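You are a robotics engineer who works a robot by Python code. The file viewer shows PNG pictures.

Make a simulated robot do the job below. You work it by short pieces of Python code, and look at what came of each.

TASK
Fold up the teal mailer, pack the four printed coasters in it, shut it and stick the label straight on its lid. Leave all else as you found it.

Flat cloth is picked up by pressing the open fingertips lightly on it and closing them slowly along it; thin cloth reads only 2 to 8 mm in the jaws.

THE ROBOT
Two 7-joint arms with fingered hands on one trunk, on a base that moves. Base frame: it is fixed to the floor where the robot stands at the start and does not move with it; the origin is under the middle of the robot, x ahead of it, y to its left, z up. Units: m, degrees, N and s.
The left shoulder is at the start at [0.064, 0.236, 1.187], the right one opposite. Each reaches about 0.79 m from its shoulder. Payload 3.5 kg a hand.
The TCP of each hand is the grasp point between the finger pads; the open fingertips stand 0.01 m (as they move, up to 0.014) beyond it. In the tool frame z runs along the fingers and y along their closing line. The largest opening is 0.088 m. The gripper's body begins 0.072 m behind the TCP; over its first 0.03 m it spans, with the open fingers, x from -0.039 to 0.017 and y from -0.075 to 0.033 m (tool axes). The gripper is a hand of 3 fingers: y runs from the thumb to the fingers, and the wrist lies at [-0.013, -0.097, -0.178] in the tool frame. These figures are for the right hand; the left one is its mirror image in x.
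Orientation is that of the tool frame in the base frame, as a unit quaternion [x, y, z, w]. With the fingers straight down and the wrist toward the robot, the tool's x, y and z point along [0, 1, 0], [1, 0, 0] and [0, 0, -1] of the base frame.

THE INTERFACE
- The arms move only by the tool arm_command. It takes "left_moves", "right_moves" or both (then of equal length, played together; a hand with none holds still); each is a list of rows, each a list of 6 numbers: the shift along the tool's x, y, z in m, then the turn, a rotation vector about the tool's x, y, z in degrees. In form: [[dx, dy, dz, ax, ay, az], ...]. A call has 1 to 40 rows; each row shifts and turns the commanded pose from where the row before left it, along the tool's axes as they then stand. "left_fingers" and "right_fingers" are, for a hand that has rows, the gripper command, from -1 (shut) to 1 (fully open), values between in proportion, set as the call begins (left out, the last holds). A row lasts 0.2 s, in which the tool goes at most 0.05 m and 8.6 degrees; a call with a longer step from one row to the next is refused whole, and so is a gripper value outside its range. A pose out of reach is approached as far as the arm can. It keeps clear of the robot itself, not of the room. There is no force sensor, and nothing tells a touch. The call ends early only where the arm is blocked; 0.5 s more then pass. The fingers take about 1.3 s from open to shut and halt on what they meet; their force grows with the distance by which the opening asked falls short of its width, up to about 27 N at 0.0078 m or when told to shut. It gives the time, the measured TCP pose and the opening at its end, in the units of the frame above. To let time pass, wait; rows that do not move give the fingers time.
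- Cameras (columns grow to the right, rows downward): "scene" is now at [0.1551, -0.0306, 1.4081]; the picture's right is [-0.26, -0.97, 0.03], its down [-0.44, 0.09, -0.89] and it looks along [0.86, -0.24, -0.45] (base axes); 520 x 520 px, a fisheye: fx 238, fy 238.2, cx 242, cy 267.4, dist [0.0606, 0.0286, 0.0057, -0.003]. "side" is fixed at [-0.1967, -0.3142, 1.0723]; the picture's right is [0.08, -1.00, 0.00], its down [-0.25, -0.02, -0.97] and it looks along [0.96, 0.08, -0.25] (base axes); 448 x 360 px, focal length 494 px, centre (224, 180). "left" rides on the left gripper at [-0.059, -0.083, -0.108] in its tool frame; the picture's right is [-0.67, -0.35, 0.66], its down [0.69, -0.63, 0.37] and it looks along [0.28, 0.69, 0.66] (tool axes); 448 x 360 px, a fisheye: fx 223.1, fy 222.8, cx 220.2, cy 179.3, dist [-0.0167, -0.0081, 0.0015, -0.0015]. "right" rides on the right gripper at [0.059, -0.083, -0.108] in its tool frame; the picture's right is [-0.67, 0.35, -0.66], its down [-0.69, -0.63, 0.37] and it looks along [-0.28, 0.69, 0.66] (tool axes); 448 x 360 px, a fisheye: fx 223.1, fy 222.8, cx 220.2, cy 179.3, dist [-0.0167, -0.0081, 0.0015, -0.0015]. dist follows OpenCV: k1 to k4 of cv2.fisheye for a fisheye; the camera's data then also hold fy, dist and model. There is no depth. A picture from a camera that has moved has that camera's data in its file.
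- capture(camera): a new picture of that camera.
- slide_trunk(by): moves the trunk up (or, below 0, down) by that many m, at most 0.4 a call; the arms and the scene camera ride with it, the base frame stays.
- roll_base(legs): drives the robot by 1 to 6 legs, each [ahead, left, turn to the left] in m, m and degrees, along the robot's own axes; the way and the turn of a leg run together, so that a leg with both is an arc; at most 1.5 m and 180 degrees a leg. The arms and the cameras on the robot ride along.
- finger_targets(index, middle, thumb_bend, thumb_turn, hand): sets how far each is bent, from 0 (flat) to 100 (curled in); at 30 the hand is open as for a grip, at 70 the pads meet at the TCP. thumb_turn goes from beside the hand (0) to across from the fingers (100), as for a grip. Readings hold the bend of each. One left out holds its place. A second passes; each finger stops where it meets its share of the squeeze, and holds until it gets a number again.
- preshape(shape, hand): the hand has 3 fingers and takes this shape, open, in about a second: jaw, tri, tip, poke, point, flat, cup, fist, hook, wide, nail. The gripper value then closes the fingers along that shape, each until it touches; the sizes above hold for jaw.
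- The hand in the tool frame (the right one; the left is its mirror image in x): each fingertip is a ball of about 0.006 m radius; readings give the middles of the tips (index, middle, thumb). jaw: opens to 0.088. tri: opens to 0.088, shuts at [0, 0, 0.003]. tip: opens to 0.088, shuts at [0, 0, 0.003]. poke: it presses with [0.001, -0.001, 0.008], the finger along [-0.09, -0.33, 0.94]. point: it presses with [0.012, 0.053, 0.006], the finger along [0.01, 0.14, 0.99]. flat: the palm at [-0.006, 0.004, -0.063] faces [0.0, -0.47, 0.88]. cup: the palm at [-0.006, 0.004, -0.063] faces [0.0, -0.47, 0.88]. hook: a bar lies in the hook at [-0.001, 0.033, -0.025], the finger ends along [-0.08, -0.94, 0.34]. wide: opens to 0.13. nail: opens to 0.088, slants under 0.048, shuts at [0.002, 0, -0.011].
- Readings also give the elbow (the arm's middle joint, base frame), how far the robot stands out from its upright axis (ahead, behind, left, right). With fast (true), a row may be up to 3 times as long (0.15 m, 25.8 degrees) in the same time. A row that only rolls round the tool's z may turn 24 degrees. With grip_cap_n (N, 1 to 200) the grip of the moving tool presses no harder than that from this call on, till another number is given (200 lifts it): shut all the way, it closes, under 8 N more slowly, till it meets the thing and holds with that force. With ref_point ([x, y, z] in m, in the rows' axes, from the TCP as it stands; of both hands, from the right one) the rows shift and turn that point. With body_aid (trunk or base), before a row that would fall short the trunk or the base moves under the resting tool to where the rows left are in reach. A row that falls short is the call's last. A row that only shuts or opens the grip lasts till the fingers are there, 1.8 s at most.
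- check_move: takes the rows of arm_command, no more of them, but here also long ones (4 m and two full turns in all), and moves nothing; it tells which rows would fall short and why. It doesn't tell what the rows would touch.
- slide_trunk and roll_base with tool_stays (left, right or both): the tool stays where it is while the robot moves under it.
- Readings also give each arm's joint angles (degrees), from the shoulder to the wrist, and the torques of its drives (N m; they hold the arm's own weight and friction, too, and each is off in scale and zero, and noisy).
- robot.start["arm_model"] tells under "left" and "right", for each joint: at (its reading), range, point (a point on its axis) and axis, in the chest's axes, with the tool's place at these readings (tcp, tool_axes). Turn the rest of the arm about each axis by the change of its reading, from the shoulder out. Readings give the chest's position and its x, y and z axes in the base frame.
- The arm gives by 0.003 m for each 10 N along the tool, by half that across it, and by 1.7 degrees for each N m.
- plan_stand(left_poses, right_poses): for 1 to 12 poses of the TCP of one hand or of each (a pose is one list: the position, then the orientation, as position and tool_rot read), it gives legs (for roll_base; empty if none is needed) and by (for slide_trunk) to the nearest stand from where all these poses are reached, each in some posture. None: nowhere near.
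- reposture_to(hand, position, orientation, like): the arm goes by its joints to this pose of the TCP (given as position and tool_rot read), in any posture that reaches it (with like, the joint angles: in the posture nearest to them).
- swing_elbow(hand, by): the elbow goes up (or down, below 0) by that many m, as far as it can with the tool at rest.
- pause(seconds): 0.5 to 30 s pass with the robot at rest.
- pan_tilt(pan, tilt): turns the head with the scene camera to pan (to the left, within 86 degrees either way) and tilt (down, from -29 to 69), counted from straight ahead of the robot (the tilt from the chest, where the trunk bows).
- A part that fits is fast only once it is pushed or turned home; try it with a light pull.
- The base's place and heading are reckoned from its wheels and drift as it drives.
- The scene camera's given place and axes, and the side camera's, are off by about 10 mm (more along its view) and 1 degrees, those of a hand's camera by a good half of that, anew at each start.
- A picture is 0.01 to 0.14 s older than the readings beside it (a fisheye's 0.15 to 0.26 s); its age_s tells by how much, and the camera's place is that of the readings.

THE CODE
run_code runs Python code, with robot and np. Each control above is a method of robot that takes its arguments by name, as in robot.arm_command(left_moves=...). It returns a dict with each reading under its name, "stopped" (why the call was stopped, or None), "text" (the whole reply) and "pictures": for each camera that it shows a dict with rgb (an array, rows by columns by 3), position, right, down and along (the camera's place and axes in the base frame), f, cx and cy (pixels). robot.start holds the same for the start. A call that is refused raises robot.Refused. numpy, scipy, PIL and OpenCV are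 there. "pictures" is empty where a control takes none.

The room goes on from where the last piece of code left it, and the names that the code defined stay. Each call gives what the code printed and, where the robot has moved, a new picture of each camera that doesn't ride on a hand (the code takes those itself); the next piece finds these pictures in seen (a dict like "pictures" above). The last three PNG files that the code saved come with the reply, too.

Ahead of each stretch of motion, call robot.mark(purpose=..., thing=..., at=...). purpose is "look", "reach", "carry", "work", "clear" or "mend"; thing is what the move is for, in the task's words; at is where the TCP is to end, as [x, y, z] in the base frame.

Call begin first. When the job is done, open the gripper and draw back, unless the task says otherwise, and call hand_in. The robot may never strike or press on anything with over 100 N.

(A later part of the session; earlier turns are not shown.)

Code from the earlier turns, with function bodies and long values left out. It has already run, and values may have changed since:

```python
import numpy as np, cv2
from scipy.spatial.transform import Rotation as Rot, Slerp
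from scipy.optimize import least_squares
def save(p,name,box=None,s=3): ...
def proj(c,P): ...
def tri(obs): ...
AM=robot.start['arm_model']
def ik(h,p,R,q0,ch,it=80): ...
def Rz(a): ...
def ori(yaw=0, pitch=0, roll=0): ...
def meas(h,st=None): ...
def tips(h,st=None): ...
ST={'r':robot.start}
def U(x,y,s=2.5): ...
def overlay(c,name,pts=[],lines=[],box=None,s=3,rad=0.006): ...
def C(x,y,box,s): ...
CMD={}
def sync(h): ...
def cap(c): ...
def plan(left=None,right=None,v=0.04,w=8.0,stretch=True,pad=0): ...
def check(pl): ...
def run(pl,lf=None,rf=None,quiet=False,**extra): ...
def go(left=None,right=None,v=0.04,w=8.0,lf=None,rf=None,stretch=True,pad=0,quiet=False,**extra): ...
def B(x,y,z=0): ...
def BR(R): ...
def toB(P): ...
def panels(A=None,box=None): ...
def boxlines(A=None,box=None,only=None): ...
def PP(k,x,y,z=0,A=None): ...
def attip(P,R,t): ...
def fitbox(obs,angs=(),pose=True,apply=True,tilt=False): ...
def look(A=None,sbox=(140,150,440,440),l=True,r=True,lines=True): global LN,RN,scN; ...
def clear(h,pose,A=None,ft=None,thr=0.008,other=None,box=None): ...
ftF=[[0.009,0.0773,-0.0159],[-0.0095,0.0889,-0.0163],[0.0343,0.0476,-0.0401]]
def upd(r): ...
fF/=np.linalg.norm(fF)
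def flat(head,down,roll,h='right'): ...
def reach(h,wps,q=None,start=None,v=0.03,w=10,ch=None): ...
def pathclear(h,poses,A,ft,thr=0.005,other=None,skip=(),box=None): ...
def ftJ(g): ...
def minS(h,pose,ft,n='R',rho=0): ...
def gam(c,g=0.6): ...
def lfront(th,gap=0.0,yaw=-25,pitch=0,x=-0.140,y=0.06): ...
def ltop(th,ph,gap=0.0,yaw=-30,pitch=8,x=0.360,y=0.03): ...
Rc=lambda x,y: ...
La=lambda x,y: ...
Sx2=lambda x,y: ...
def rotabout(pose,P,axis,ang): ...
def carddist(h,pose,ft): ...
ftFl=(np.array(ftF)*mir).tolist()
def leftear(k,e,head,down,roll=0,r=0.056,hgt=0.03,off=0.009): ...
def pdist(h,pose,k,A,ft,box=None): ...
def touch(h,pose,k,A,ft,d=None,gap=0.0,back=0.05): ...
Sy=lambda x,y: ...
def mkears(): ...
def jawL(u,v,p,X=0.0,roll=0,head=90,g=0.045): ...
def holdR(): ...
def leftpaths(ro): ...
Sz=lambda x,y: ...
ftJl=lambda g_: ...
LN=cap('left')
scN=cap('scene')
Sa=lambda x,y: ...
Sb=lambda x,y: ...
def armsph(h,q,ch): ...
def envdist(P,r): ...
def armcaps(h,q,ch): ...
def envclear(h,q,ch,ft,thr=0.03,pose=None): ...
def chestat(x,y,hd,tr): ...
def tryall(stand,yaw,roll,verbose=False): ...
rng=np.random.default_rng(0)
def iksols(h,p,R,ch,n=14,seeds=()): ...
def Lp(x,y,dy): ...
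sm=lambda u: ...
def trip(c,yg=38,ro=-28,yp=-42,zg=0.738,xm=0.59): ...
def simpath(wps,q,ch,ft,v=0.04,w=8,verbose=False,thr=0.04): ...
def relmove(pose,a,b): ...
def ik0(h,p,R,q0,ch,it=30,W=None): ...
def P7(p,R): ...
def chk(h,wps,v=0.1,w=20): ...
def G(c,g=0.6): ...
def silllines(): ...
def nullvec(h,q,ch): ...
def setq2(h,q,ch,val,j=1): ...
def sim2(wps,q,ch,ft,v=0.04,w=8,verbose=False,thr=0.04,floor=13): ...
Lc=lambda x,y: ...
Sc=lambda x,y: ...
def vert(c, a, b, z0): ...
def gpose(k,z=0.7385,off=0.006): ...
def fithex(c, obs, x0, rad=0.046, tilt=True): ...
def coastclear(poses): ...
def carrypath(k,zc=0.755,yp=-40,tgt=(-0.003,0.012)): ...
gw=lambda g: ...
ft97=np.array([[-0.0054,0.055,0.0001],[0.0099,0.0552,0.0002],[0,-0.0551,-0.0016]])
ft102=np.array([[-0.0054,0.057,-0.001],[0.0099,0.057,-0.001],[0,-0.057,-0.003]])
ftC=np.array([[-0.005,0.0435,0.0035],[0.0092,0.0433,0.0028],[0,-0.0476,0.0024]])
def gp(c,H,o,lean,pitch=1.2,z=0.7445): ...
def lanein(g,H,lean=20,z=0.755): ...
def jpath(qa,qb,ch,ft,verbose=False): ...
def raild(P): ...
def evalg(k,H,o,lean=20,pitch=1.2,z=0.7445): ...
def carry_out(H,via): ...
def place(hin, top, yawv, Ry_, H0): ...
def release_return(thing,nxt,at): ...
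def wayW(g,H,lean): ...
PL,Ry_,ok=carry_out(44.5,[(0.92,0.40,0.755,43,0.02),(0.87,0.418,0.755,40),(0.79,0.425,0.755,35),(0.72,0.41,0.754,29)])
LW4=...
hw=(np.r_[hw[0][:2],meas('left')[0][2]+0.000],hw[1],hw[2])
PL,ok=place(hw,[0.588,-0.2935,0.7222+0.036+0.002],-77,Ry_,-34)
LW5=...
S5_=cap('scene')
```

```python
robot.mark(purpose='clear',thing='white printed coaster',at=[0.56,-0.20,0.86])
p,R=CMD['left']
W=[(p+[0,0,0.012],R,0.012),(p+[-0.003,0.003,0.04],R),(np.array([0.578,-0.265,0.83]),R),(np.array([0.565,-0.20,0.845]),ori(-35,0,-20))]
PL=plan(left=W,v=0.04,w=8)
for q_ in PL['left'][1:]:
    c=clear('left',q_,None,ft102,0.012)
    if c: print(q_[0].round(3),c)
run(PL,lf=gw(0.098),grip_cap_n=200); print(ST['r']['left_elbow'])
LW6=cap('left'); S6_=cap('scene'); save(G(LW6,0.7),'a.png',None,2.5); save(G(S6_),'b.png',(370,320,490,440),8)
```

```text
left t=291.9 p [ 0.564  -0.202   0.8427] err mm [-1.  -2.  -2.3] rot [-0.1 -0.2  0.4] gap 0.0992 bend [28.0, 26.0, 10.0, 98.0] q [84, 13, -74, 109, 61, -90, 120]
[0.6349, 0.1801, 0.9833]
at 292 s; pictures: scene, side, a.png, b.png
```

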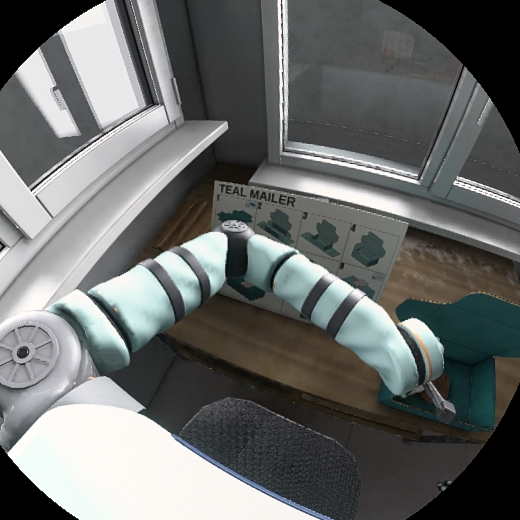

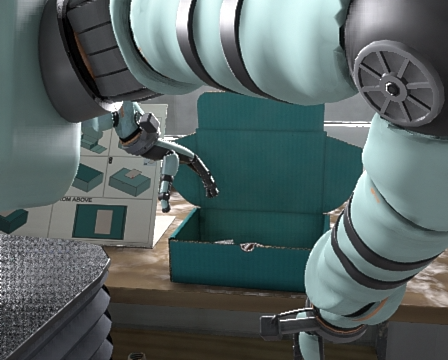

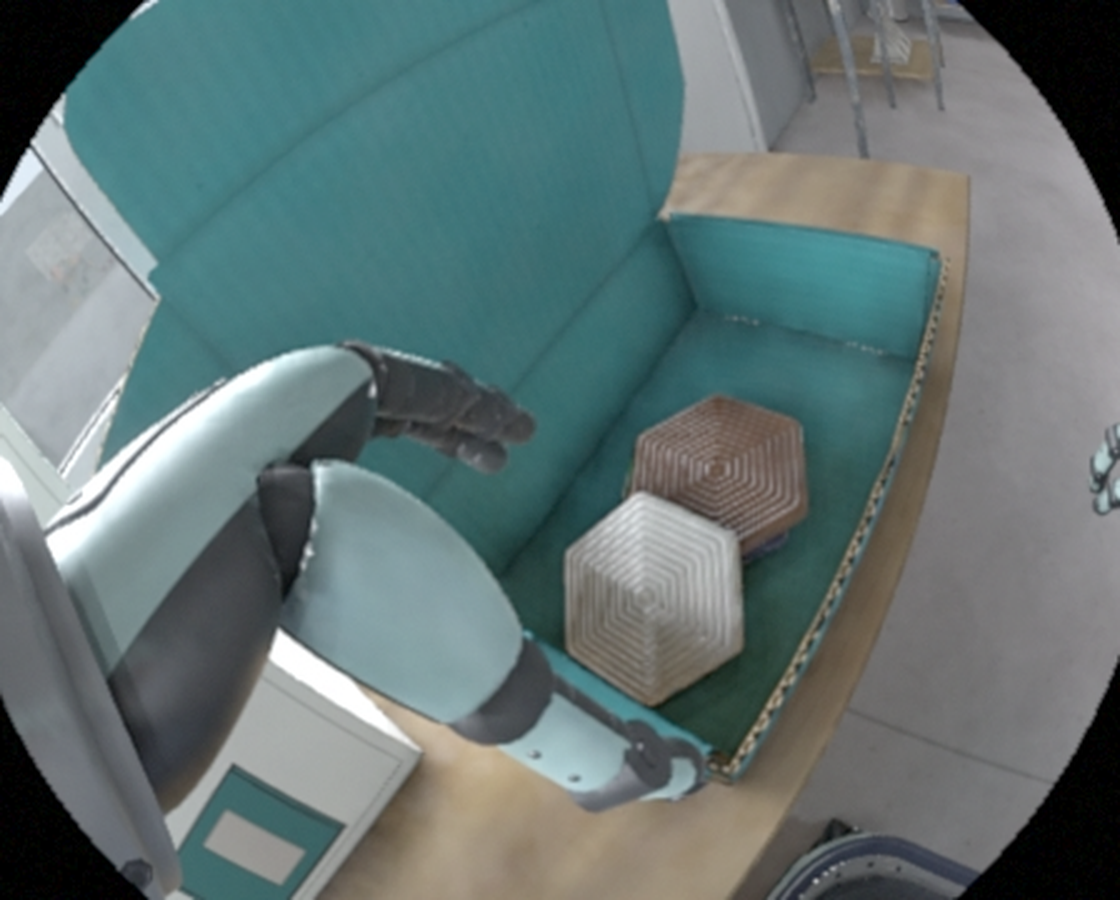

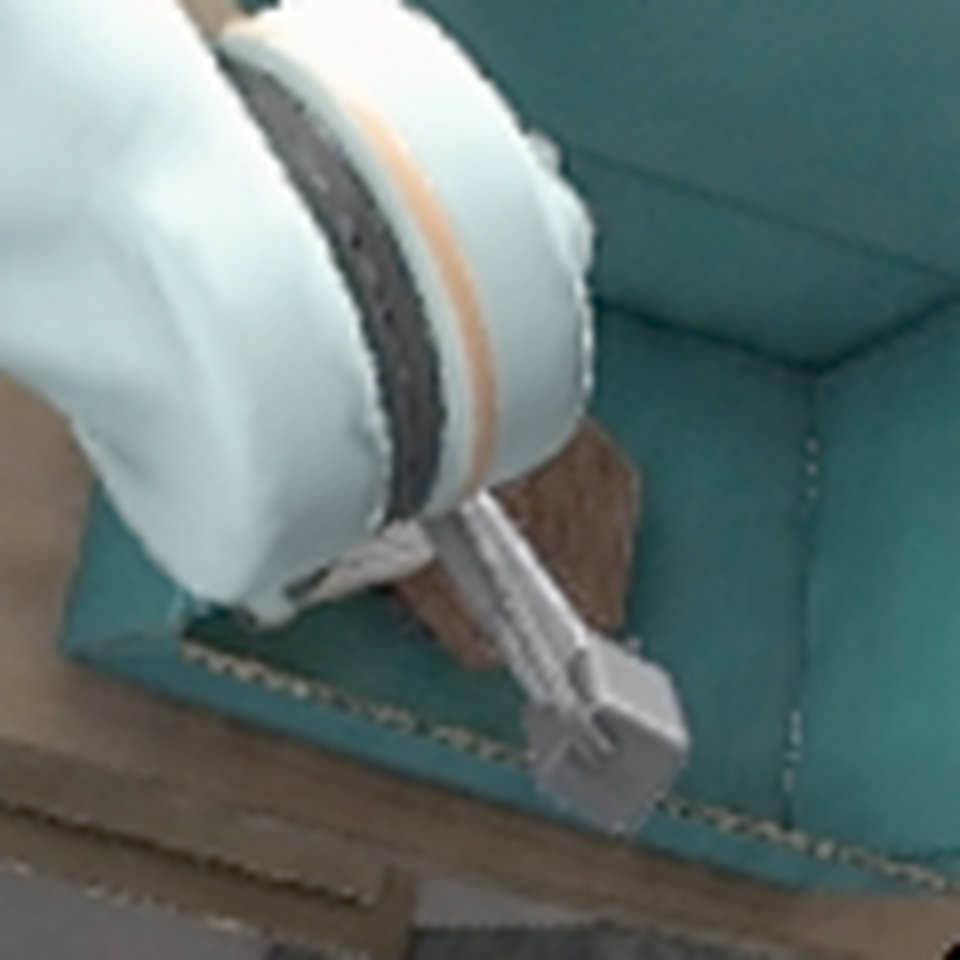

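```python
def fithex2(obs,x0,rad=0.046):
    def Rm(x): return Rot.from_rotvec([x[4],x[5],0]).as_matrix()@Rz(x[3])
    def pt(x,i): return x[:3]+(Rm(x)@[rad*np.cos(np.radians(60*i)),rad*np.sin(np.radians(60*i)),0] if i is not None else 0)
    s=least_squares(lambda x: np.concatenate([proj(c,pt(x,i))-np.array(u) for c,i,u in obs]),x0); return s.x[:3],Rm(s.x),s.x[3],np.degrees(s.x[4:]),np.abs(s.fun).max()
b5=(120,230,320,360)
obs=[(LW6,None,U(647,596)),(LW6,0,U(641,492)),(LW6,-1,U(737,535)),(LW6,-2,U(742,643)),(LW6,3,U(652,705)),(LW6,2,U(567,649)),(LW6,1,U(566,551)),
     (LW5,None,C(440,605,b5,6)),(LW5,1,C(172,350,b5,6)),(LW5,-1,C(845,410,b5,6)),(LW5,2,C(190,685,b5,6))]
wp,wR,wy,wt,err=fithex2(obs,np.array([0.59,-0.235,0.745,-50,-0.3,0])); print(wp,toB(wp),wy,wt,err,wR[:,2])
for i in range(6): print(i,toB(wp+wR@[0.046*np.cos(np.radians(60*i)),0.046*np.sin(np.radians(60*i)),0]))
rp=fithex2([(LW6,None,U(717,469)),(LW6,0,U(720,394)),(LW6,-1,U(802,423)),(LW6,-2,U(807,510)),(LW6,1,U(640,438)),(LW5,None,U(625,604)),(LW5,0,U(640,461)),(LW5,-1,U(776,513))],np.array([0.585,-0.29,0.75,-70,0,0])); print(rp[0],toB(rp[0]),rp[2:])
overlay(G(LW6),'a.png',[],boxlines(only=['base','F','Bk','SL','SR','iL','lid']),None,2.5)
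```

```text
[ 0.5873 -0.2287  0.7444] [-0.0114  0.0784  0.0222] -67.76967058003713 [-22.3268  -1.5135] 2.944373661964164 [-0.0257  0.3798  0.9247]
0 [0.0098 0.0411 0.0389]
1 [0.0345 0.0776 0.0258]
2 [0.0133 0.1149 0.0092]
3 [-0.0326  0.1157  0.0056]
4 [-0.0572  0.0791  0.0187]
5 [-0.036   0.0418  0.0353]
[ 0.5825 -0.2951  0.7475] [-0.0093  0.0119  0.0253] (np.float64(-69.99831043611162), array([-1.7657,  0.9127]), np.float64(0.9975274129943159))
at 292 s; pictures: a.png
```

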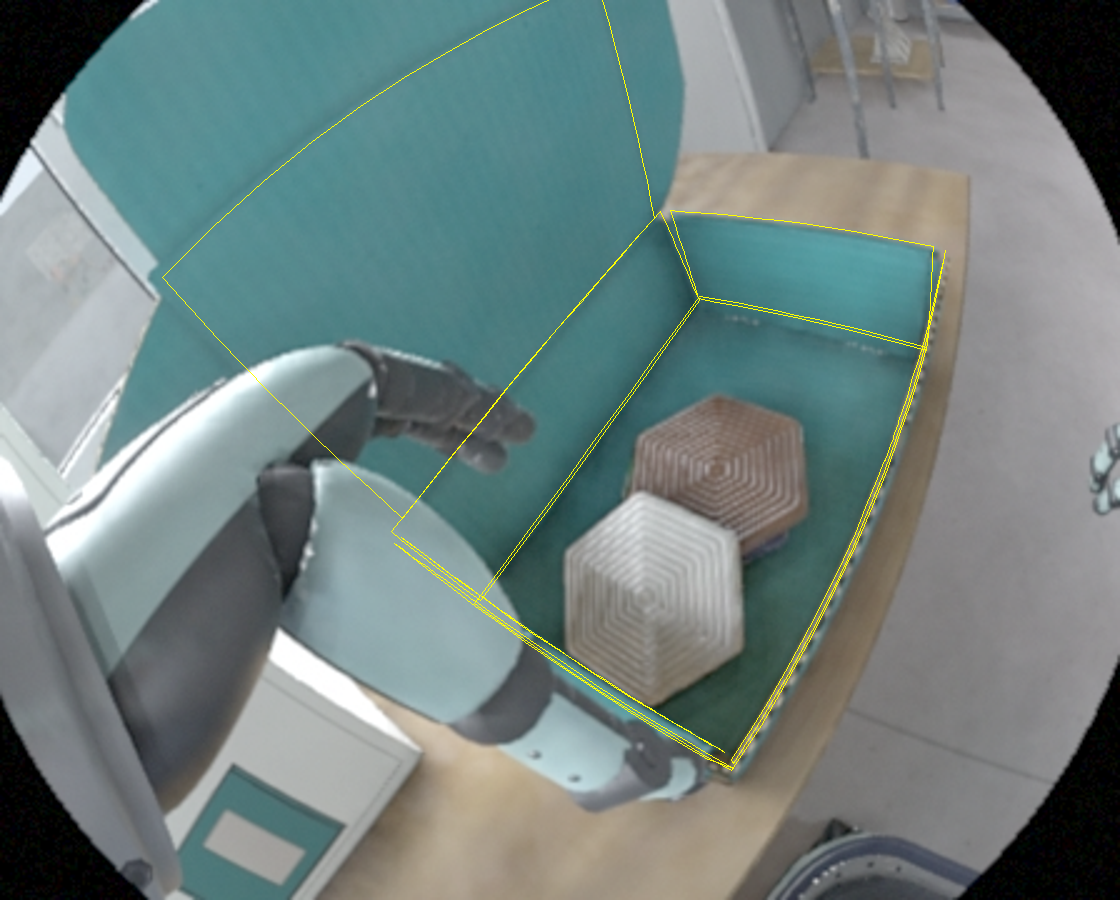

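```python
ftF=np.array(ftF); ftFl=np.array(ftFl); FT={'right':ftF,'left':ftFl}; SG={'right':-1,'left':1}
def fdirR(h,head,down,roll): 
    return BR(flat(-SG[h]*head,down,roll,h))
def flappose(h,th,ph,s=0.10,rt=None,head=20,down=10,roll=75,L=0.018,gap=0.0):
    sg=SG[h]; k='dL' if h=='left' else 'dR'; A={'lid':th,k:ph}; R=fdirR(h,head,down,roll); d=R@fF; T=panels(A)[1][k]
    nout=-T[0][:,2]; er=T[0][:,1]*sg; es=T[0][:,0]; tip=FT[h][0]
    if rt is None and d@nout>0:   # the finger's side on the flap's edge
        E=PP(k,0.1528+s,sg*0.177,-0.0014,A); nf=np.cross(d,es); nf/=np.linalg.norm(nf); nf*=np.sign(nf@er+1e-9*1) if abs(nf@er)>0.3 else np.sign(nf@nout)
        pose=attip(E+d*L,R,tip); return touch(h,pose,k,A,FT[h],d=nf,gap=gap,back=0.04)
    pose=attip(PP(k,0.1528+s,sg*(0.1125+(rt or 0.0645-L)),-0.0014,A),R,tip); return touch(h,pose,k,A,FT[h],d=nout,gap=gap,back=0.04)
def tuckpose(h,th,ph,Y=0.0,head=15,down=-8,L=0.02,gap=0.0,rt=None,roll=0,r_edge=0.074):
    A={'lid':th,'tuck':ph}; R=fdirR(h,head,down,roll); d=R@fF; T=panels(A)[1]['tuck']; nout=-T[0][:,2]; tip=FT[h][0]
    if rt is None and d@nout>0:
        E=PP('tuck',0.309+r_edge,Y,-0.0014,A); nf=np.cross(d,T[0][:,1]); nf/=np.linalg.norm(nf); nf*=np.sign(nf[2])
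        return attip(E+d*L+nf*(0.0075+gap),R,tip)
    return touch(h,attip(PP('tuck',0.309+(rt or r_edge-L),Y,-0.0014,A),R,tip),'tuck',A,FT[h],d=nout,gap=gap,back=0.04)
def best(h,poses,ch,n=10):
    rg=np.array(AM[h]['range']); out=[]
    seeds=[np.r_[rng.uniform(-20,60),rng.uniform(15,60),rng.uniform(-40,40),rng.uniform(80,135),rng.uniform(-100,150),rng.uniform(-120,60),rng.uniform(-120,120)] for i in range(n)]
    for q0 in seeds:
        q,e,a,pts=ik(h,*poses[0],q0,ch,80)
        if e>0.001 or a>0.5: continue
        err,mar,Q=reach(h,poses[1:],q,poses[0],ch=ch)
        if err<0.003: out.append((round(min(mar,np.minimum(q-rg[:,0],rg[:,1]-q).min())),q.round().astype(int).tolist(),Q[-1].round().astype(int).tolist(),pts[3].round(2).tolist()))
    return sorted(out,key=lambda x:-x[0])
for dist in (0.50,0.55):
    st=B(-dist,0); chs=chestat(st[0],st[1],-6,-0.09); print('dist',dist,st)
    P0=[tuckpose('right',th,ph) for th,ph in [(15,0),(25,10),(25,45),(25,75),(25,115)]]
    print(' tuck',best('right',P0,chs)[:2])
    for roll in (45,75):
        for h in ('right','left'):
            P1=[flappose(h,th,ph,roll=roll,rt=rt) for th,ph,rt in [(15,0,None),(20,30,None),(20,60,None),(20,100,0.032),(58,100,0.03)]]
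            print(' flap',h,roll,best(h,P1,chs)[:2])
```

```text
dist 0.5 [ 0.0932 -0.2555  0.7222]
 tuck [(3, [38, -7, -20, 130, 15, -100, 40], [16, 12, -42, 135, -6, -79, 56], [0.3, -0.44, 0.81]), (3, [35, -16, -16, 129, 11, -96, 29], [13, 7, -39, 135, -7, -75, 48], [0.28, -0.4, 0.82])]
 flap right 45 [(11, [21, 24, 6, 120, 75, -79, 53], [1, 15, -6, 133, 58, -70, 48], [0.22, -0.63, 0.81]), (11, [25, 5, 19, 120, 76, -100, 47], [1, -1, 2, 133, 63, -84, 38], [0.24, -0.53, 0.79])]
 flap left 45 [(11, [22, 17, 10, 120, 75, -87, 51], [1, 9, -4, 133, 59, -75, 44], [0.29, 0.05, 0.79]), (10, [21, 34, -1, 120, 74, -69, 57], [3, 24, -11, 134, 53, -63, 55], [0.3, 0.13, 0.83])]
 flap right 75 [(15, [19, 15, 11, 117, 84, -75, 63], [-3, 6, -1, 129, 74, -65, 52], [0.2, -0.58, 0.79]), (15, [21, 4, 19, 117, 85, -88, 61], [-2, -3, 4, 129, 76, -75, 48], [0.22, -0.53, 0.78])]
 flap left 75 [(14, [23, 59, -22, 117, -119, 24, -115], [5, 42, -23, 129, -148, 29, -112], [0.31, 0.21, 0.91]), (14, [24, -2, 23, 117, 84, -96, 61], [-2, -8, 6, 129, 76, -79, 47], [0.28, -0.04, 0.78])]
dist 0.55 [ 0.0435 -0.2503  0.7222]
 tuck [(11, [44, -5, -15, 120, 17, -93, 39], [21, 9, -35, 127, -1, -75, 51], [0.28, -0.45, 0.83]), (10, [56, 23, -32, 121, 29, -97, 72], [37, 28, -49, 128, 4, -87, 81], [0.33, -0.57, 0.89])]
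 flap right 45 [(19, [29, 28, 2, 109, 75, -74, 50], [10, 19, -7, 125, 59, -67, 51], [0.21, -0.63, 0.83]), (19, [30, 14, 13, 109, 74, -88, 46], [10, 6, 1, 125, 61, -78, 43], [0.22, -0.57, 0.81])]
 flap left 45 [(19, [30, 18, 9, 109, 74, -84, 47], [10, 10, -2, 125, 60, -75, 45], [0.28, 0.05, 0.81]), (19, [34, 56, -23, 109, 72, -44, 62], [18, 44, -25, 125, 45, -48, 74], [0.31, 0.19, 0.92])]
 flap right 75 [(23, [45, 70, -48, 107, 75, -5, 78], [16, 47, -28, 121, 46, -24, 88], [0.22, -0.76, 0.99]), (23, [49, 72, -54, 107, 39, -2, 114], [20, 53, -35, 121, 28, -19, 109], [0.23, -0.76, 1.0])]
 flap left 75 [(23, [28, 44, -13, 106, 85, -40, 64], [11, 34, -18, 121, 61, -36, 71], [0.28, 0.16, 0.87]), (23, [33, 58, -28, 107, 84, -23, 67], [14, 43, -25, 121, 51, -28, 82], [0.3, 0.2, 0.92])]
at 292 s; pictures: none, as the robot has not moved
```

```python
def leg(to):
    cur=ST['r']['robot x, y, heading']; d=Rz(-cur[2])@np.array([to[0]-cur[0],to[1]-cur[1],0]); dth=to[2]-cur[2]; a=np.radians(dth)
    d2=Rz(-dth/2)@d*((a/2)/np.sin(a/2) if abs(a)>1e-6 else 1); return [float(d2[0]),float(d2[1]),float(dth)]
robot.mark(purpose='mend',thing='white printed coaster',at=list(meas('left')[0]))
r=upd(robot.roll_base(legs=[leg((0.06,-0.252,-6))],tool_stays='left')); print(r['stopped'],r['robot x, y, heading'],r['left_position'],r['left_elbow'],r['left_joint angles'],r['right_position'])
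r=upd(robot.pan_tilt(pan=0,tilt=35)); sync('left'); sync('right')
look(sbox=(120,130,380,390),r=False)
```

```text
None [0.0632, -0.2571, -6.0] [0.5642, -0.2018, 0.8429] [0.4031, 0.1703, 1.0449] [69.9, 67.1, -64.3, 116.6, 81.3, -50.6, 61.1] [0.1637, -0.6687, 0.6975]
at 301 s; pictures: scene, side, a.png, b.png
```

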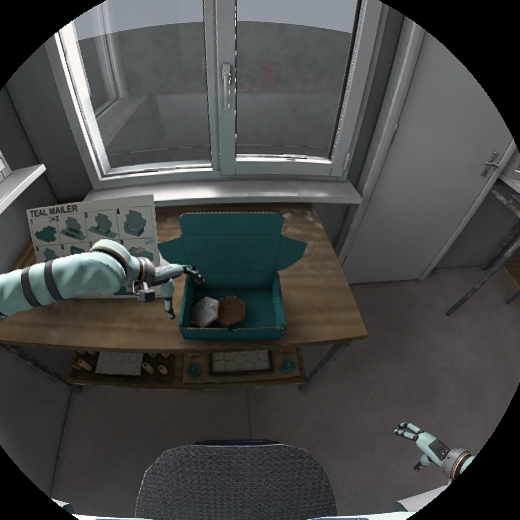

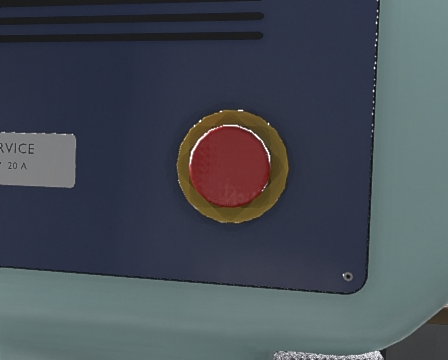

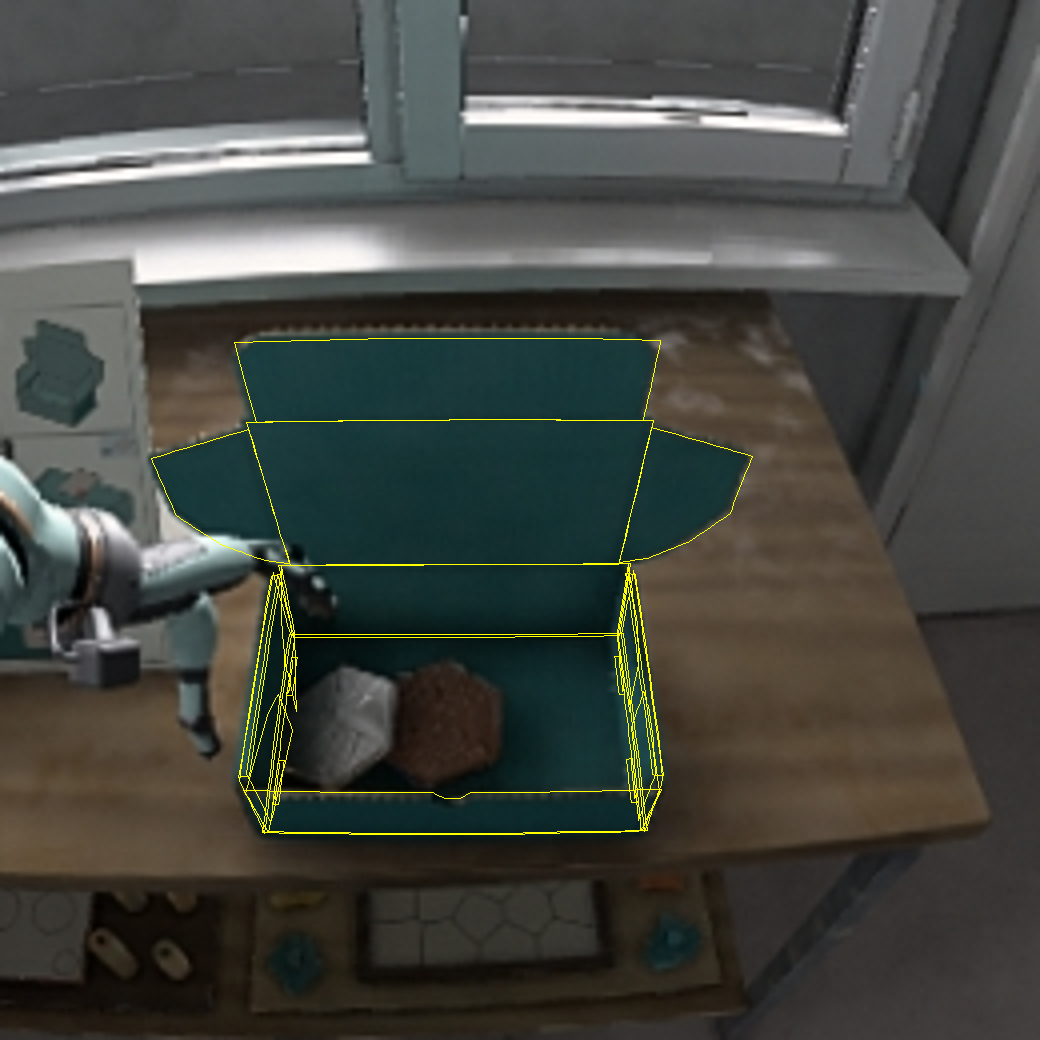

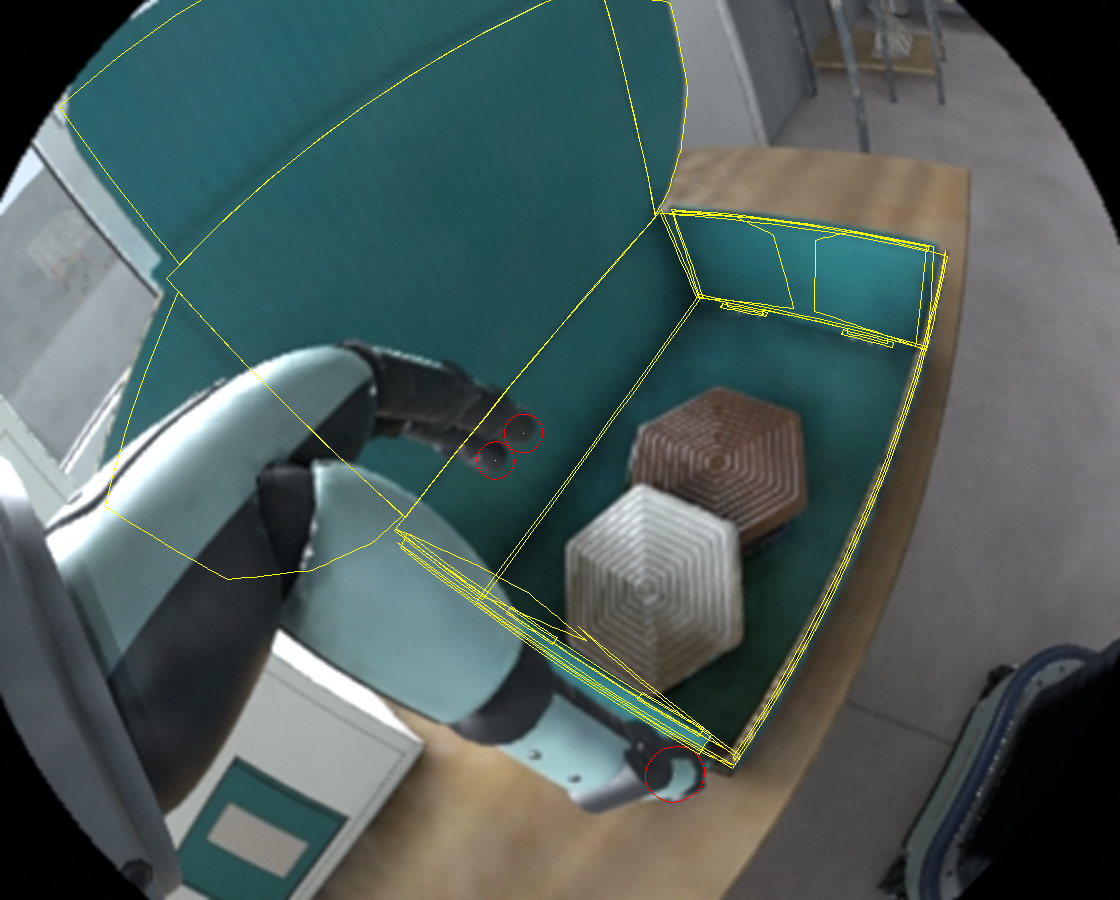

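```python
LW7=LN; SW7=scN; sb=(120,130,380,390)
obs=[(scN,'FR',C(662,793,sb,4)),(scN,'FL',C(243,795,sb,4)),(scN,'bRn',C(645,833,sb,4)),(scN,'bLn',C(265,834,sb,4)),(scN,'liR',C(653,421,sb,4)),(scN,'liL',C(249,424,sb,4)),(scN,'dR1',C(754,456,sb,4)),(scN,'dL1',C(151,458,sb,4)),(LN,'FL',U(735,772)),(LN,'FR',U(948,252)),(LN,'hR',U(661,208)),(LN,'liL',U(157,268))]
fitbox(obs,('F','Bk','lid'))
obs=[(LW7,None,U(647,588)),(LW7,0,U(642,484)),(LW7,-1,U(737,527)),(LW7,-2,U(742,635)),(LW7,2,U(569,641)),(LW7,1,U(567,543)),
     (SW7,0,C(392,678,sb,4)),(SW7,-1,C(393,742,sb,4)),(SW7,-2,C(338,786,sb,4)),(SW7,1,C(347,666,sb,4))]
wp,wR,wy,wt,err=fithex2(obs,np.array([0.59,-0.235,0.745,-68,-0.38,0])); print(wp,toB(wp),wy,wt,err)
for i in range(6): print(i,toB(wp+wR@[0.046*np.cos(np.radians(60*i)),0.046*np.sin(np.radians(60*i)),0]))
rp=fithex2([(LW7,None,U(717,462)),(LW7,0,U(720,387)),(LW7,-1,U(801,416)),(LW7,-2,U(807,503)),(LW7,1,U(640,431)),(SW7,None,C(445,722,sb,4)),(SW7,0,C(500,684,sb,4)),(SW7,1,C(450,660,sb,4))],np.array([0.585,-0.29,0.75,-70,0,0])); print(rp[0],toB(rp[0]),rp[2:])
def hexd(P,c,R,th=0.009):
    q=(P-c)@R; n=np.stack([np.cos(np.radians(30+60*np.arange(6))),np.sin(np.radians(30+60*np.arange(6)))],1)
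    a=(q[:,:2]@n.T).max(1)-0.04; b=np.abs(q[:,2]+th/2)-th/2; return np.hypot(np.maximum(a,0),np.maximum(b,0))+np.minimum(np.maximum(a,b),0)
def wgrasp(off,lean,dz=-0.0045):
    nh=wR@[np.cos(np.radians(30)),np.sin(np.radians(30)),0]; nz=wR[:,2]; nl=np.cross(nz,nh)
    R0=np.stack([nl,nh,-nz],1); R=Rot.from_rotvec(nh*np.radians(lean)).as_matrix()@R0
    c=wp+nl*off+nz*dz; mid_=(ftC[:2].mean(0)+ftC[2])/2; p=c-R@mid_; return (p,R)
for off in (0,-0.005,-0.008):
  for lean in (8,14,20):
    g=wgrasp(off,lean); T=g[0]+ftC@g[1].T; To=g[0]+ft97@g[1].T
    print(off,lean,'tips in coaster',((T-wp)@wR)[:,2].round(4),'floor',(toB(T)[:,2]-0.006).round(4),(toB(To)[:,2]-0.006).round(4),'stack',(hexd(To,rp[0],rp[1],0.027)-0.006).round(4),clear('left',g,None,ft97,0.008))
```

```text
pose [ 0.5911 -0.307  -6.1264] {'F': np.float64(81.7), 'Bk': np.float64(85.8), 'lid': np.float64(14.3)} res [-0.5 -0.1 -0.4 -0.5 -0.8 -0.  -0.1 -0.2 -1.4 -0.4  0.   0.3  0.4 -1.5 -1.5 -1.6  0.3 -3.8  0.6  0.6  0.8  1.   5.9  2.4]
[ 0.5893 -0.2313  0.7436] [-0.0099  0.0751  0.0214] -66.5042488347836 [-23.1482  -3.7333] 0.9445521937850003
0 [0.0119 0.0387 0.0391]
1 [0.0359 0.0758 0.0263]
2 [0.0141 0.1122 0.0086]
3 [-0.0316  0.1115  0.0036]
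4 [-0.0556  0.0744  0.0164]
5 [-0.0338  0.038   0.0342]
[ 0.5842 -0.2987  0.7455] [-0.0077  0.0075  0.0233] (np.float64(-68.64752318038809), array([-3.2549, -2.7378]), np.float64(1.3703258089565225))
0 8 tips in coaster [-0.0061 -0.0034 -0.0043] floor [ 0.0244  0.0229 -0.0012] [0.031  0.0287 0.0005] stack [0.0138 0.0238 0.0437] {'base:th': 0, 'eFL:th': -1, 'SL:th': 7, 'tL:th': 5, 'tL:palm': 8, 'iL:th': 0, 'iL:palm': 8, 'table:th': 3}
0 14 tips in coaster [-0.0067 -0.0026 -0.0044] floor [ 0.0238  0.0238 -0.0013] [0.0304 0.0296 0.0004] stack [0.0132 0.0239 0.0436] {'base:th': 0, 'eFL:th': 4, 'iL:th': 4, 'table:th': 3}
0 20 tips in coaster [-0.0073 -0.0017 -0.0045] floor [ 0.0232  0.0246 -0.0014] [0.0297 0.0305 0.0003] stack [0.0127 0.024  0.0436] {'base:th': 0, 'F:th': 7, 'table:th': 3}
-0.005 8 tips in coaster [-0.0061 -0.0034 -0.0043] floor [0.0258 0.0243 0.0002] [0.0324 0.0301 0.0019] stack [0.012  0.0206 0.0436] {'base:th': 2, 'eFL:th': 4, 'iL:th': 4, 'table:th': 5}
-0.005 14 tips in coaster [-0.0067 -0.0026 -0.0044] floor [0.0252 0.0252 0.0001] [0.0318 0.031  0.0018] stack [0.0113 0.0208 0.0435] {'base:th': 2, 'F:th': 7, 'table:th': 5}
-0.005 20 tips in coaster [-0.0073 -0.0017 -0.0045] floor [ 0.0246  0.026  -0.    ] [0.0311 0.0319 0.0017] stack [0.0107 0.021  0.0435] {'base:th': 2, 'F:th': 5, 'table:th': 5}
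-0.008 8 tips in coaster [-0.0061 -0.0034 -0.0043] floor [0.0267 0.0252 0.001 ] [0.0332 0.0309 0.0027] stack [0.0113 0.0188 0.0435] {'base:th': 3, 'eFL:th': 6, 'iL:th': 6, 'table:th': 6}
-0.008 14 tips in coaster [-0.0067 -0.0026 -0.0044] floor [0.0261 0.026  0.0009] [0.0326 0.0318 0.0026] stack [0.0106 0.0191 0.0435] {'base:th': 3, 'F:th': 6, 'table:th': 6}
-0.008 20 tips in coaster [-0.0073 -0.0017 -0.0045] floor [0.0254 0.0268 0.0008] [0.032  0.0327 0.0025] stack [0.01   0.0194 0.0434] {'base:th': 3, 'F:th': 3, 'table:th': 6}
at 301 s; pictures: none, as the robot has not moved
```

```python
wp=wp+[0,0,0.0012]; g=wgrasp(-0.006,14); gWm=g
W=[(g[0]+[0.0,0.003,0.095],Slerp([0,1],Rot.from_matrix([CMD['left'][1],g[1]]))(0.75).as_matrix()),(g[0]+[0,-0.001,0.055],g[1]),(g[0]+[0,0,0.012],g[1],0.022),(g[0],g[1],0.007)]
PL=plan(left=W,v=0.035,w=7); c=check(PL); print(len(PL['left']),pathclear('left',PL['left'],None,ft97,0.008))
print(reach('left',W,start=CMD['left'])[:2])
if 'every row is in reach' in c['text'].split('\n')[0]:
    run(PL,lf=gw(0.094)); T=tips('left'); print(toB(T),((T-wp)@wR))
    LW8=cap('left'); overlay(G(LW8,0.6),'a.png',T,[],None,2.5)
```

```text
every row is in reach
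left fingertips at the last pose, as now bent (base frame): [[0.627, -0.272, 0.762], [0.637, -0.262, 0.761], [0.543, -0.209, 0.732]]
8 {'F:th': (7, 7), 'base:th': (3, 7), 'table:th': (6, 7)}
(np.float64(0.00014145708179438441), np.float64(24.732863432012465))
left t=302.9 p [ 0.5881 -0.2386  0.7447] err mm [ 1.7  0.4 -0.9] rot [ 0.2  0.3 -0.3] gap 0.0917 bend [30.0, 28.0, 38.0, 97.0] q [55, 50, -65, 112, 28, -55, 79]
[[ 0.029   0.0409  0.0349]
 [ 0.0399  0.0519  0.0353]
 [-0.0542  0.0927  0.0082]] [[ 0.0503  0.0166 -0.0059]
 [ 0.0468  0.0313 -0.0024]
 [-0.0404 -0.029  -0.0018]]
at 303 s; pictures: scene, side, a.png
```

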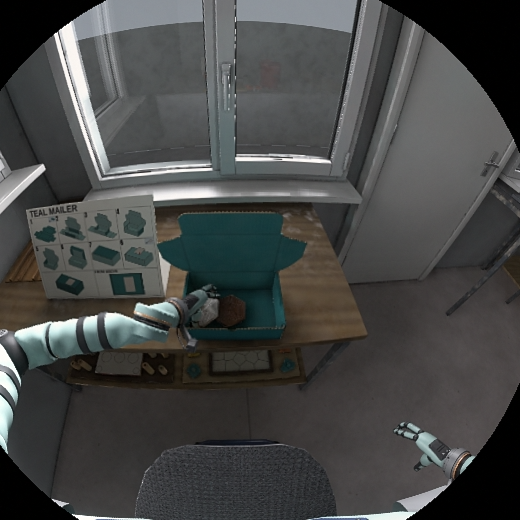

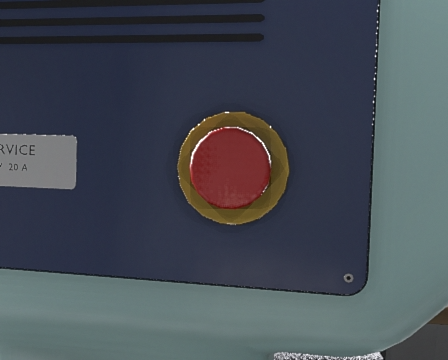

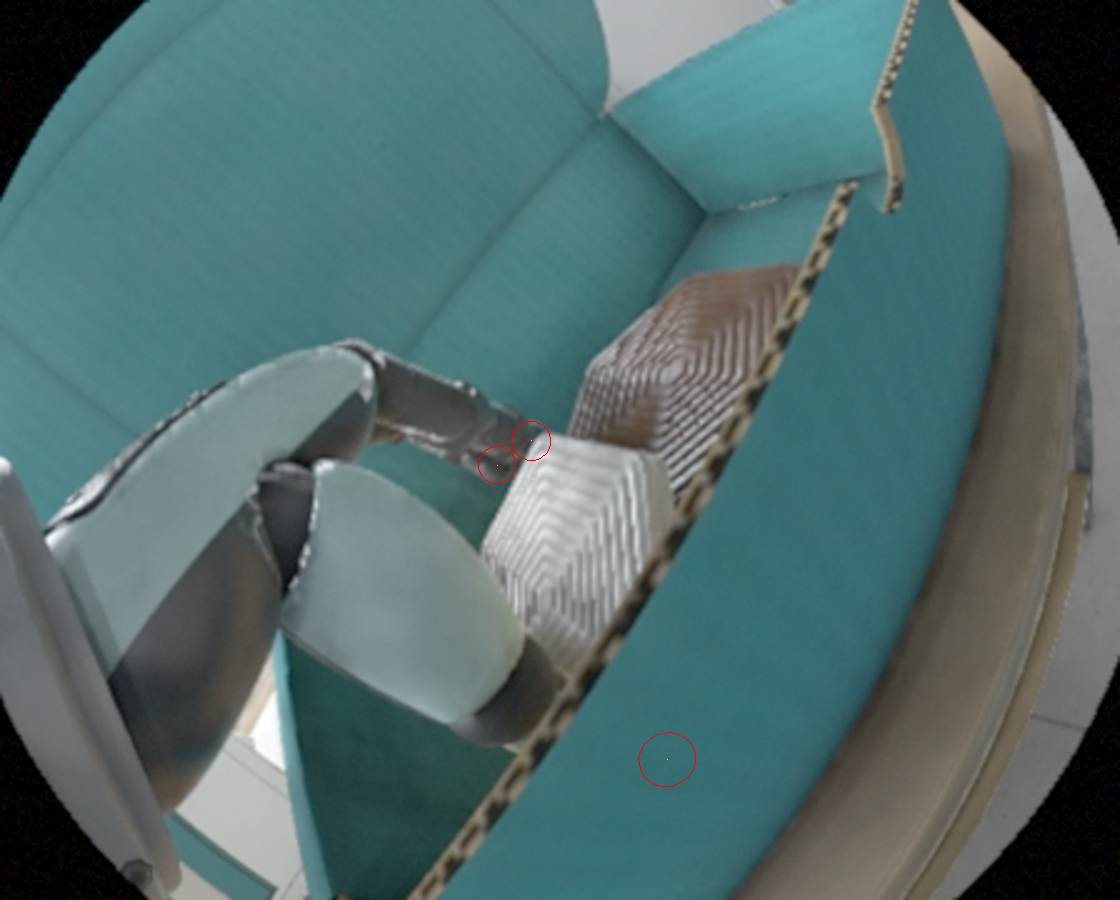

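```python
def hexlines(c,R):
    V=[c+R@[0.046*np.cos(np.radians(60*i)),0.046*np.sin(np.radians(60*i)),0] for i in range(7)]; return list(zip(V[:-1],V[1:]))
overlay(G(LW8,0.6),'a.png',tips('left'),hexlines(wp,wR)+hexlines(rp[0],rp[1])+boxlines(only=['F','iL','base']),(150,80,350,320),5)
print(ST['r']['left_fingertips'])
obs=[(LW7,None,U(647,588)),(LW7,0,U(642,484)),(LW7,-1,U(737,527)),(LW7,-2,U(742,635)),(LW7,2,U(569,641)),(LW7,1,U(567,543)),(LW8,0,U(540,433)),(LW8,-1,U(652,452)),(LW8,1,U(481,553)),(LW8,None,U(543,597))]
print(fithex2(obs,np.array([0.59,-0.235,0.745,-68,-0.38,0])))
```

```text
[[-0.005, 0.0489, 0.0015], [0.0099, 0.0532, 0.0016], [0.0012, -0.0525, -0.0004]]
(array([ 0.5868, -0.2287,  0.75  ]), array([[ 0.4072,  0.9128,  0.0307],
       [-0.8576,  0.3706,  0.3565],
       [ 0.3141, -0.1715,  0.9338]]), np.float64(-66.28336259745201), array([-20.8921,   1.7984]), np.float64(2.1166071152089216))
at 303 s; pictures: a.png
```

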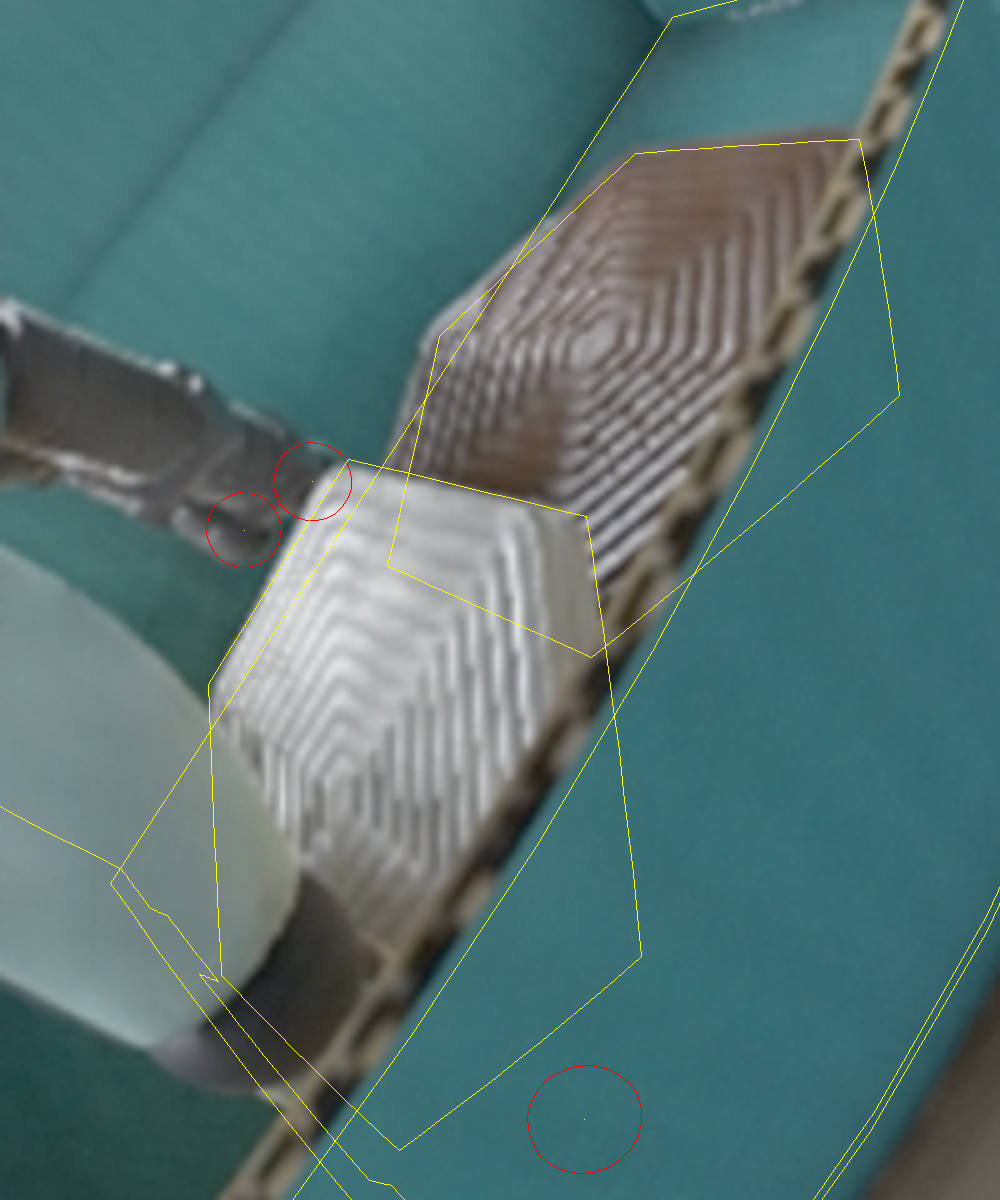

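```python
b8=(150,80,350,320)
obs=[(LW7,None,U(647,588)),(LW7,0,U(642,484)),(LW7,-1,U(737,527)),(LW7,-2,U(742,635)),(LW7,2,U(569,641)),(LW7,1,U(567,543)),(LW8,0,C(335,465,b8,5)),(LW8,-1,C(540,505,b8,5)),(LW8,1,C(210,700,b8,5)),(LW8,None,C(338,795,b8,5))]
w2=fithex2(obs,np.array([0.59,-0.235,0.745,-68,-0.38,0])); print(w2[0],toB(w2[0]),w2[2:])
print('red',tri([(LW7,U(717,462)),(LW8,C(595,345,b8,5))]), 'white',tri([(LW7,U(647,588)),(LW8,C(338,795,b8,5))]))
p,R=meas('left')
for c_,R_ in ((wp,wR),(w2[0],w2[1])): print((((p+ftC@R.T)-c_)@R_@Rz(30)).round(4))
```

```text
[ 0.5869 -0.2286  0.7503] [-0.0125  0.0776  0.0281] (np.float64(-66.88211363211744), array([-21.4425,   2.8571]), np.float64(1.6109597974939902))
red (array([ 0.5832, -0.296 ,  0.7513]), [0.00019170084592032594, 0.00019170084592033977]) white (array([ 0.5866, -0.2288,  0.7512]), [9.787362366341219e-05, 9.787362366343904e-05])
[[ 0.0464 -0.0103 -0.0078]
 [ 0.0463  0.0033 -0.0037]
 [-0.0447 -0.0054 -0.0049]]
[[ 0.0493 -0.0096 -0.0092]
 [ 0.0489  0.0038 -0.0045]
 [-0.0415 -0.0033 -0.0158]]
at 303 s; pictures: none, as the robot has not moved
```

```python
wp=np.array([0.5868,-0.2287,0.7500]); wR=Rot.from_rotvec(np.radians([-22.3,2.5,0])).as_matrix()@Rz(-66.9)
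g=wgrasp(-0.003,13,dz=-0.0058); print(g[0]-CMD['left'][0],np.degrees(Rot.from_matrix(g[1]@CMD['left'][1].T).as_rotvec()),clear('left',g,None,ft97,0.008))
g=(g[0]-0.5*(meas('left')[0]-CMD['left'][0]),g[1])
go(left=[g],v=0.006,w=4)
p,R=meas('left'); print((((p+ftC@R.T)-wp)@wR@Rz(30)).round(4))
run({'left':[g]*4},lf=-1,grip_cap_n=5); print(((tips('left')-wp)@wR@Rz(30)).round(4),ST['r']['left_fingertips'])
LW9=cap('left'); overlay(G(LW9,0.6),'a.png',tips('left'),hexlines(wp,wR),(150,80,350,320),5)
```

```text
[-0.0008  0.0044  0.0032] [ 0.0558  6.4682 -1.8203] {'eFL:th': 2, 'tL:th': 6, 'iL:th': 3}
left t=303.6 p [ 0.5863 -0.2348  0.7485] err mm [ 1.5 -0.1 -0.8] rot [ 0.1  0.  -0. ] gap 0.0917 bend [30.0, 28.0, 38.0, 97.0] q [60, 53, -68, 111, 39, -52, 74]
[[ 0.0462 -0.0084 -0.0083]
 [ 0.046   0.0053 -0.0044]
 [-0.0449 -0.0037 -0.006 ]]
left t=305.1 p [ 0.5861 -0.2344  0.7487] err mm [ 1.3  0.3 -0.6] rot [ 0.1 -0.1 -0. ] gap 0.0837 bend [33.0, 36.0, 33.0, 97.0] q [60, 53, -68, 111, 39, -52, 74]
[[ 0.047  -0.008  -0.0076]
 [ 0.045   0.0048 -0.0038]
 [-0.047  -0.0042 -0.0053]] [[-0.0046, 0.0446, 0.0032], [0.0087, 0.0426, 0.0024], [-0.0005, -0.0494, 0.0019]]
at 305 s; pictures: scene, side, a.png
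```

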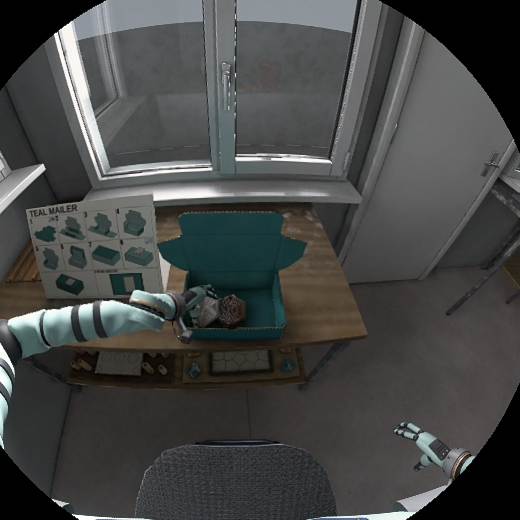

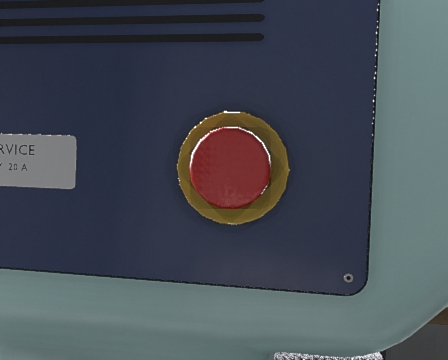

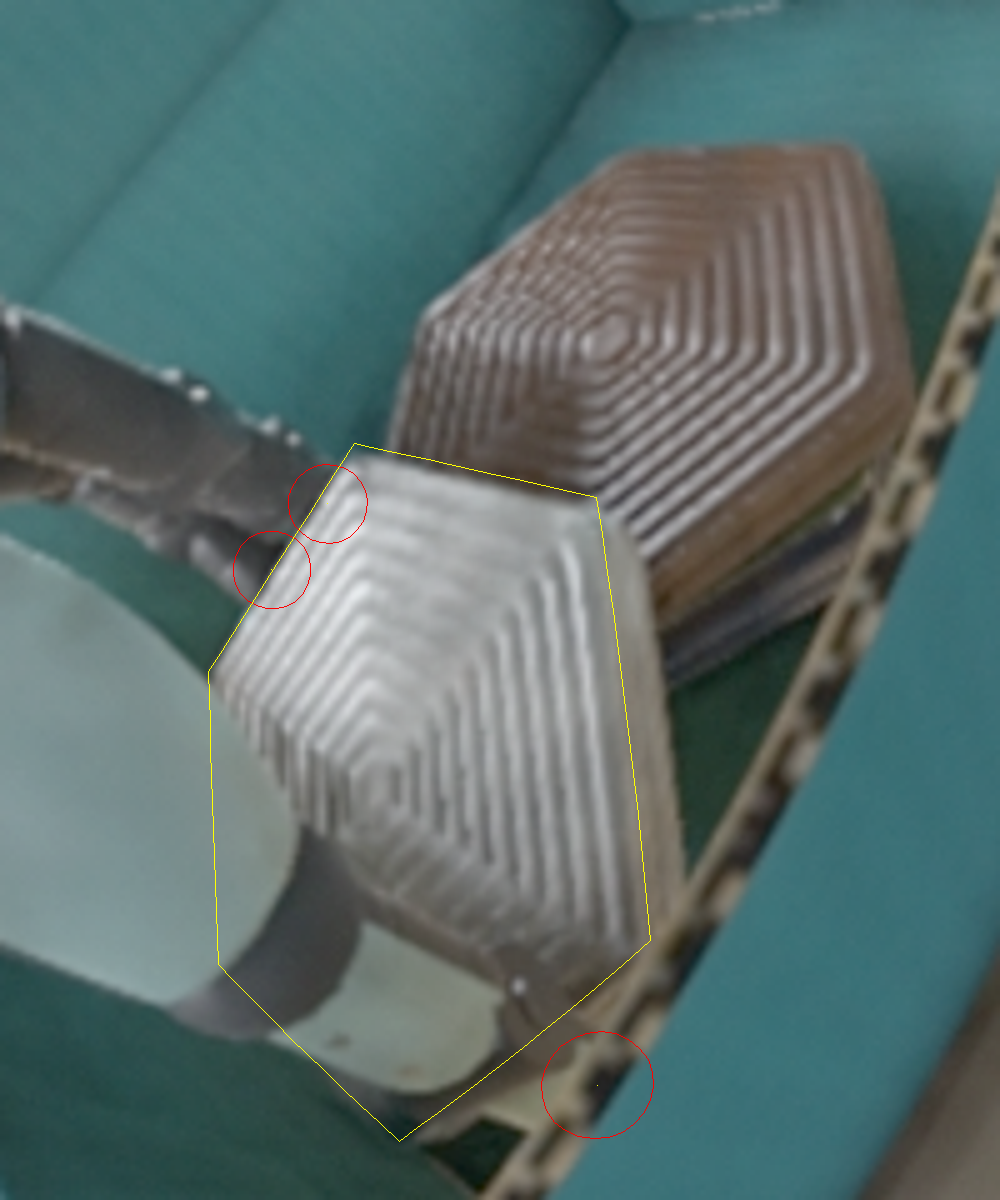

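```python
p0,R0=CMD['left']; c0=wp+(p0-meas('left')[0]); rv=np.radians([22.3,-2.5,0])
def cw(c,f,dyaw=0):
    Rm=Rz(dyaw)@Rot.from_rotvec(rv*f).as_matrix(); return (np.array(c)+Rm@(p0-c0),Rm@R0)
tgt=np.array([0.584,-0.295,0.7625])+(p0-meas('left')[0])
W=[cw(c0+[0,-0.003,0.008],0.0)+(0.005,),cw(c0+[-0.001,-0.02,0.021],0.55),cw(np.r_[(c0[:2]+3*tgt[:2])/4,0.776],1.0,-2),cw(tgt+[0,0,0.009],1,-2)+(0.012,),cw(tgt+[0,0,0.0005],1,-2)+(0.005,)]
PL=plan(left=W,v=0.018,w=5); c=check(PL); print(len(PL['left']),pathclear('left',PL['left'],None,ftC,0.008))
if 'every row is in reach' in c['text'].split('\n')[0]:
    run(PL); print(tips('left'),ST['r']['left_fingertips'])
    LW10=cap('left'); overlay(G(LW10,0.6),'a.png',tips('left'),[],None,2.5); save(G(cap('scene')),'b.png',(170,260,300,350),7)
```

```text
every row is in reach
left fingertips at the last pose, as now bent (base frame): [[0.615, -0.332, 0.756], [0.622, -0.32, 0.76], [0.545, -0.269, 0.759]]
10 {'eFL:th': (6, 0), 'iL:th': (8, 0)}
left t=307.6 p [ 0.5833 -0.3     0.7604] err mm [1.4 0.1 0.2] rot [0.2 0.1 0.2] gap 0.0819 bend [34.0, 36.0, 31.0, 98.0] q [75, 35, -75, 103, 55, -85, 79]
[[ 0.6158 -0.3308  0.7561]
 [ 0.6222 -0.3196  0.7599]
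 [ 0.5447 -0.2692  0.7586]] [[-0.0046, 0.0446, 0.0032], [0.0087, 0.0426, 0.0024], [-0.0005, -0.0494, 0.0019]]
at 308 s; pictures: scene, side, a.png, b.png
```

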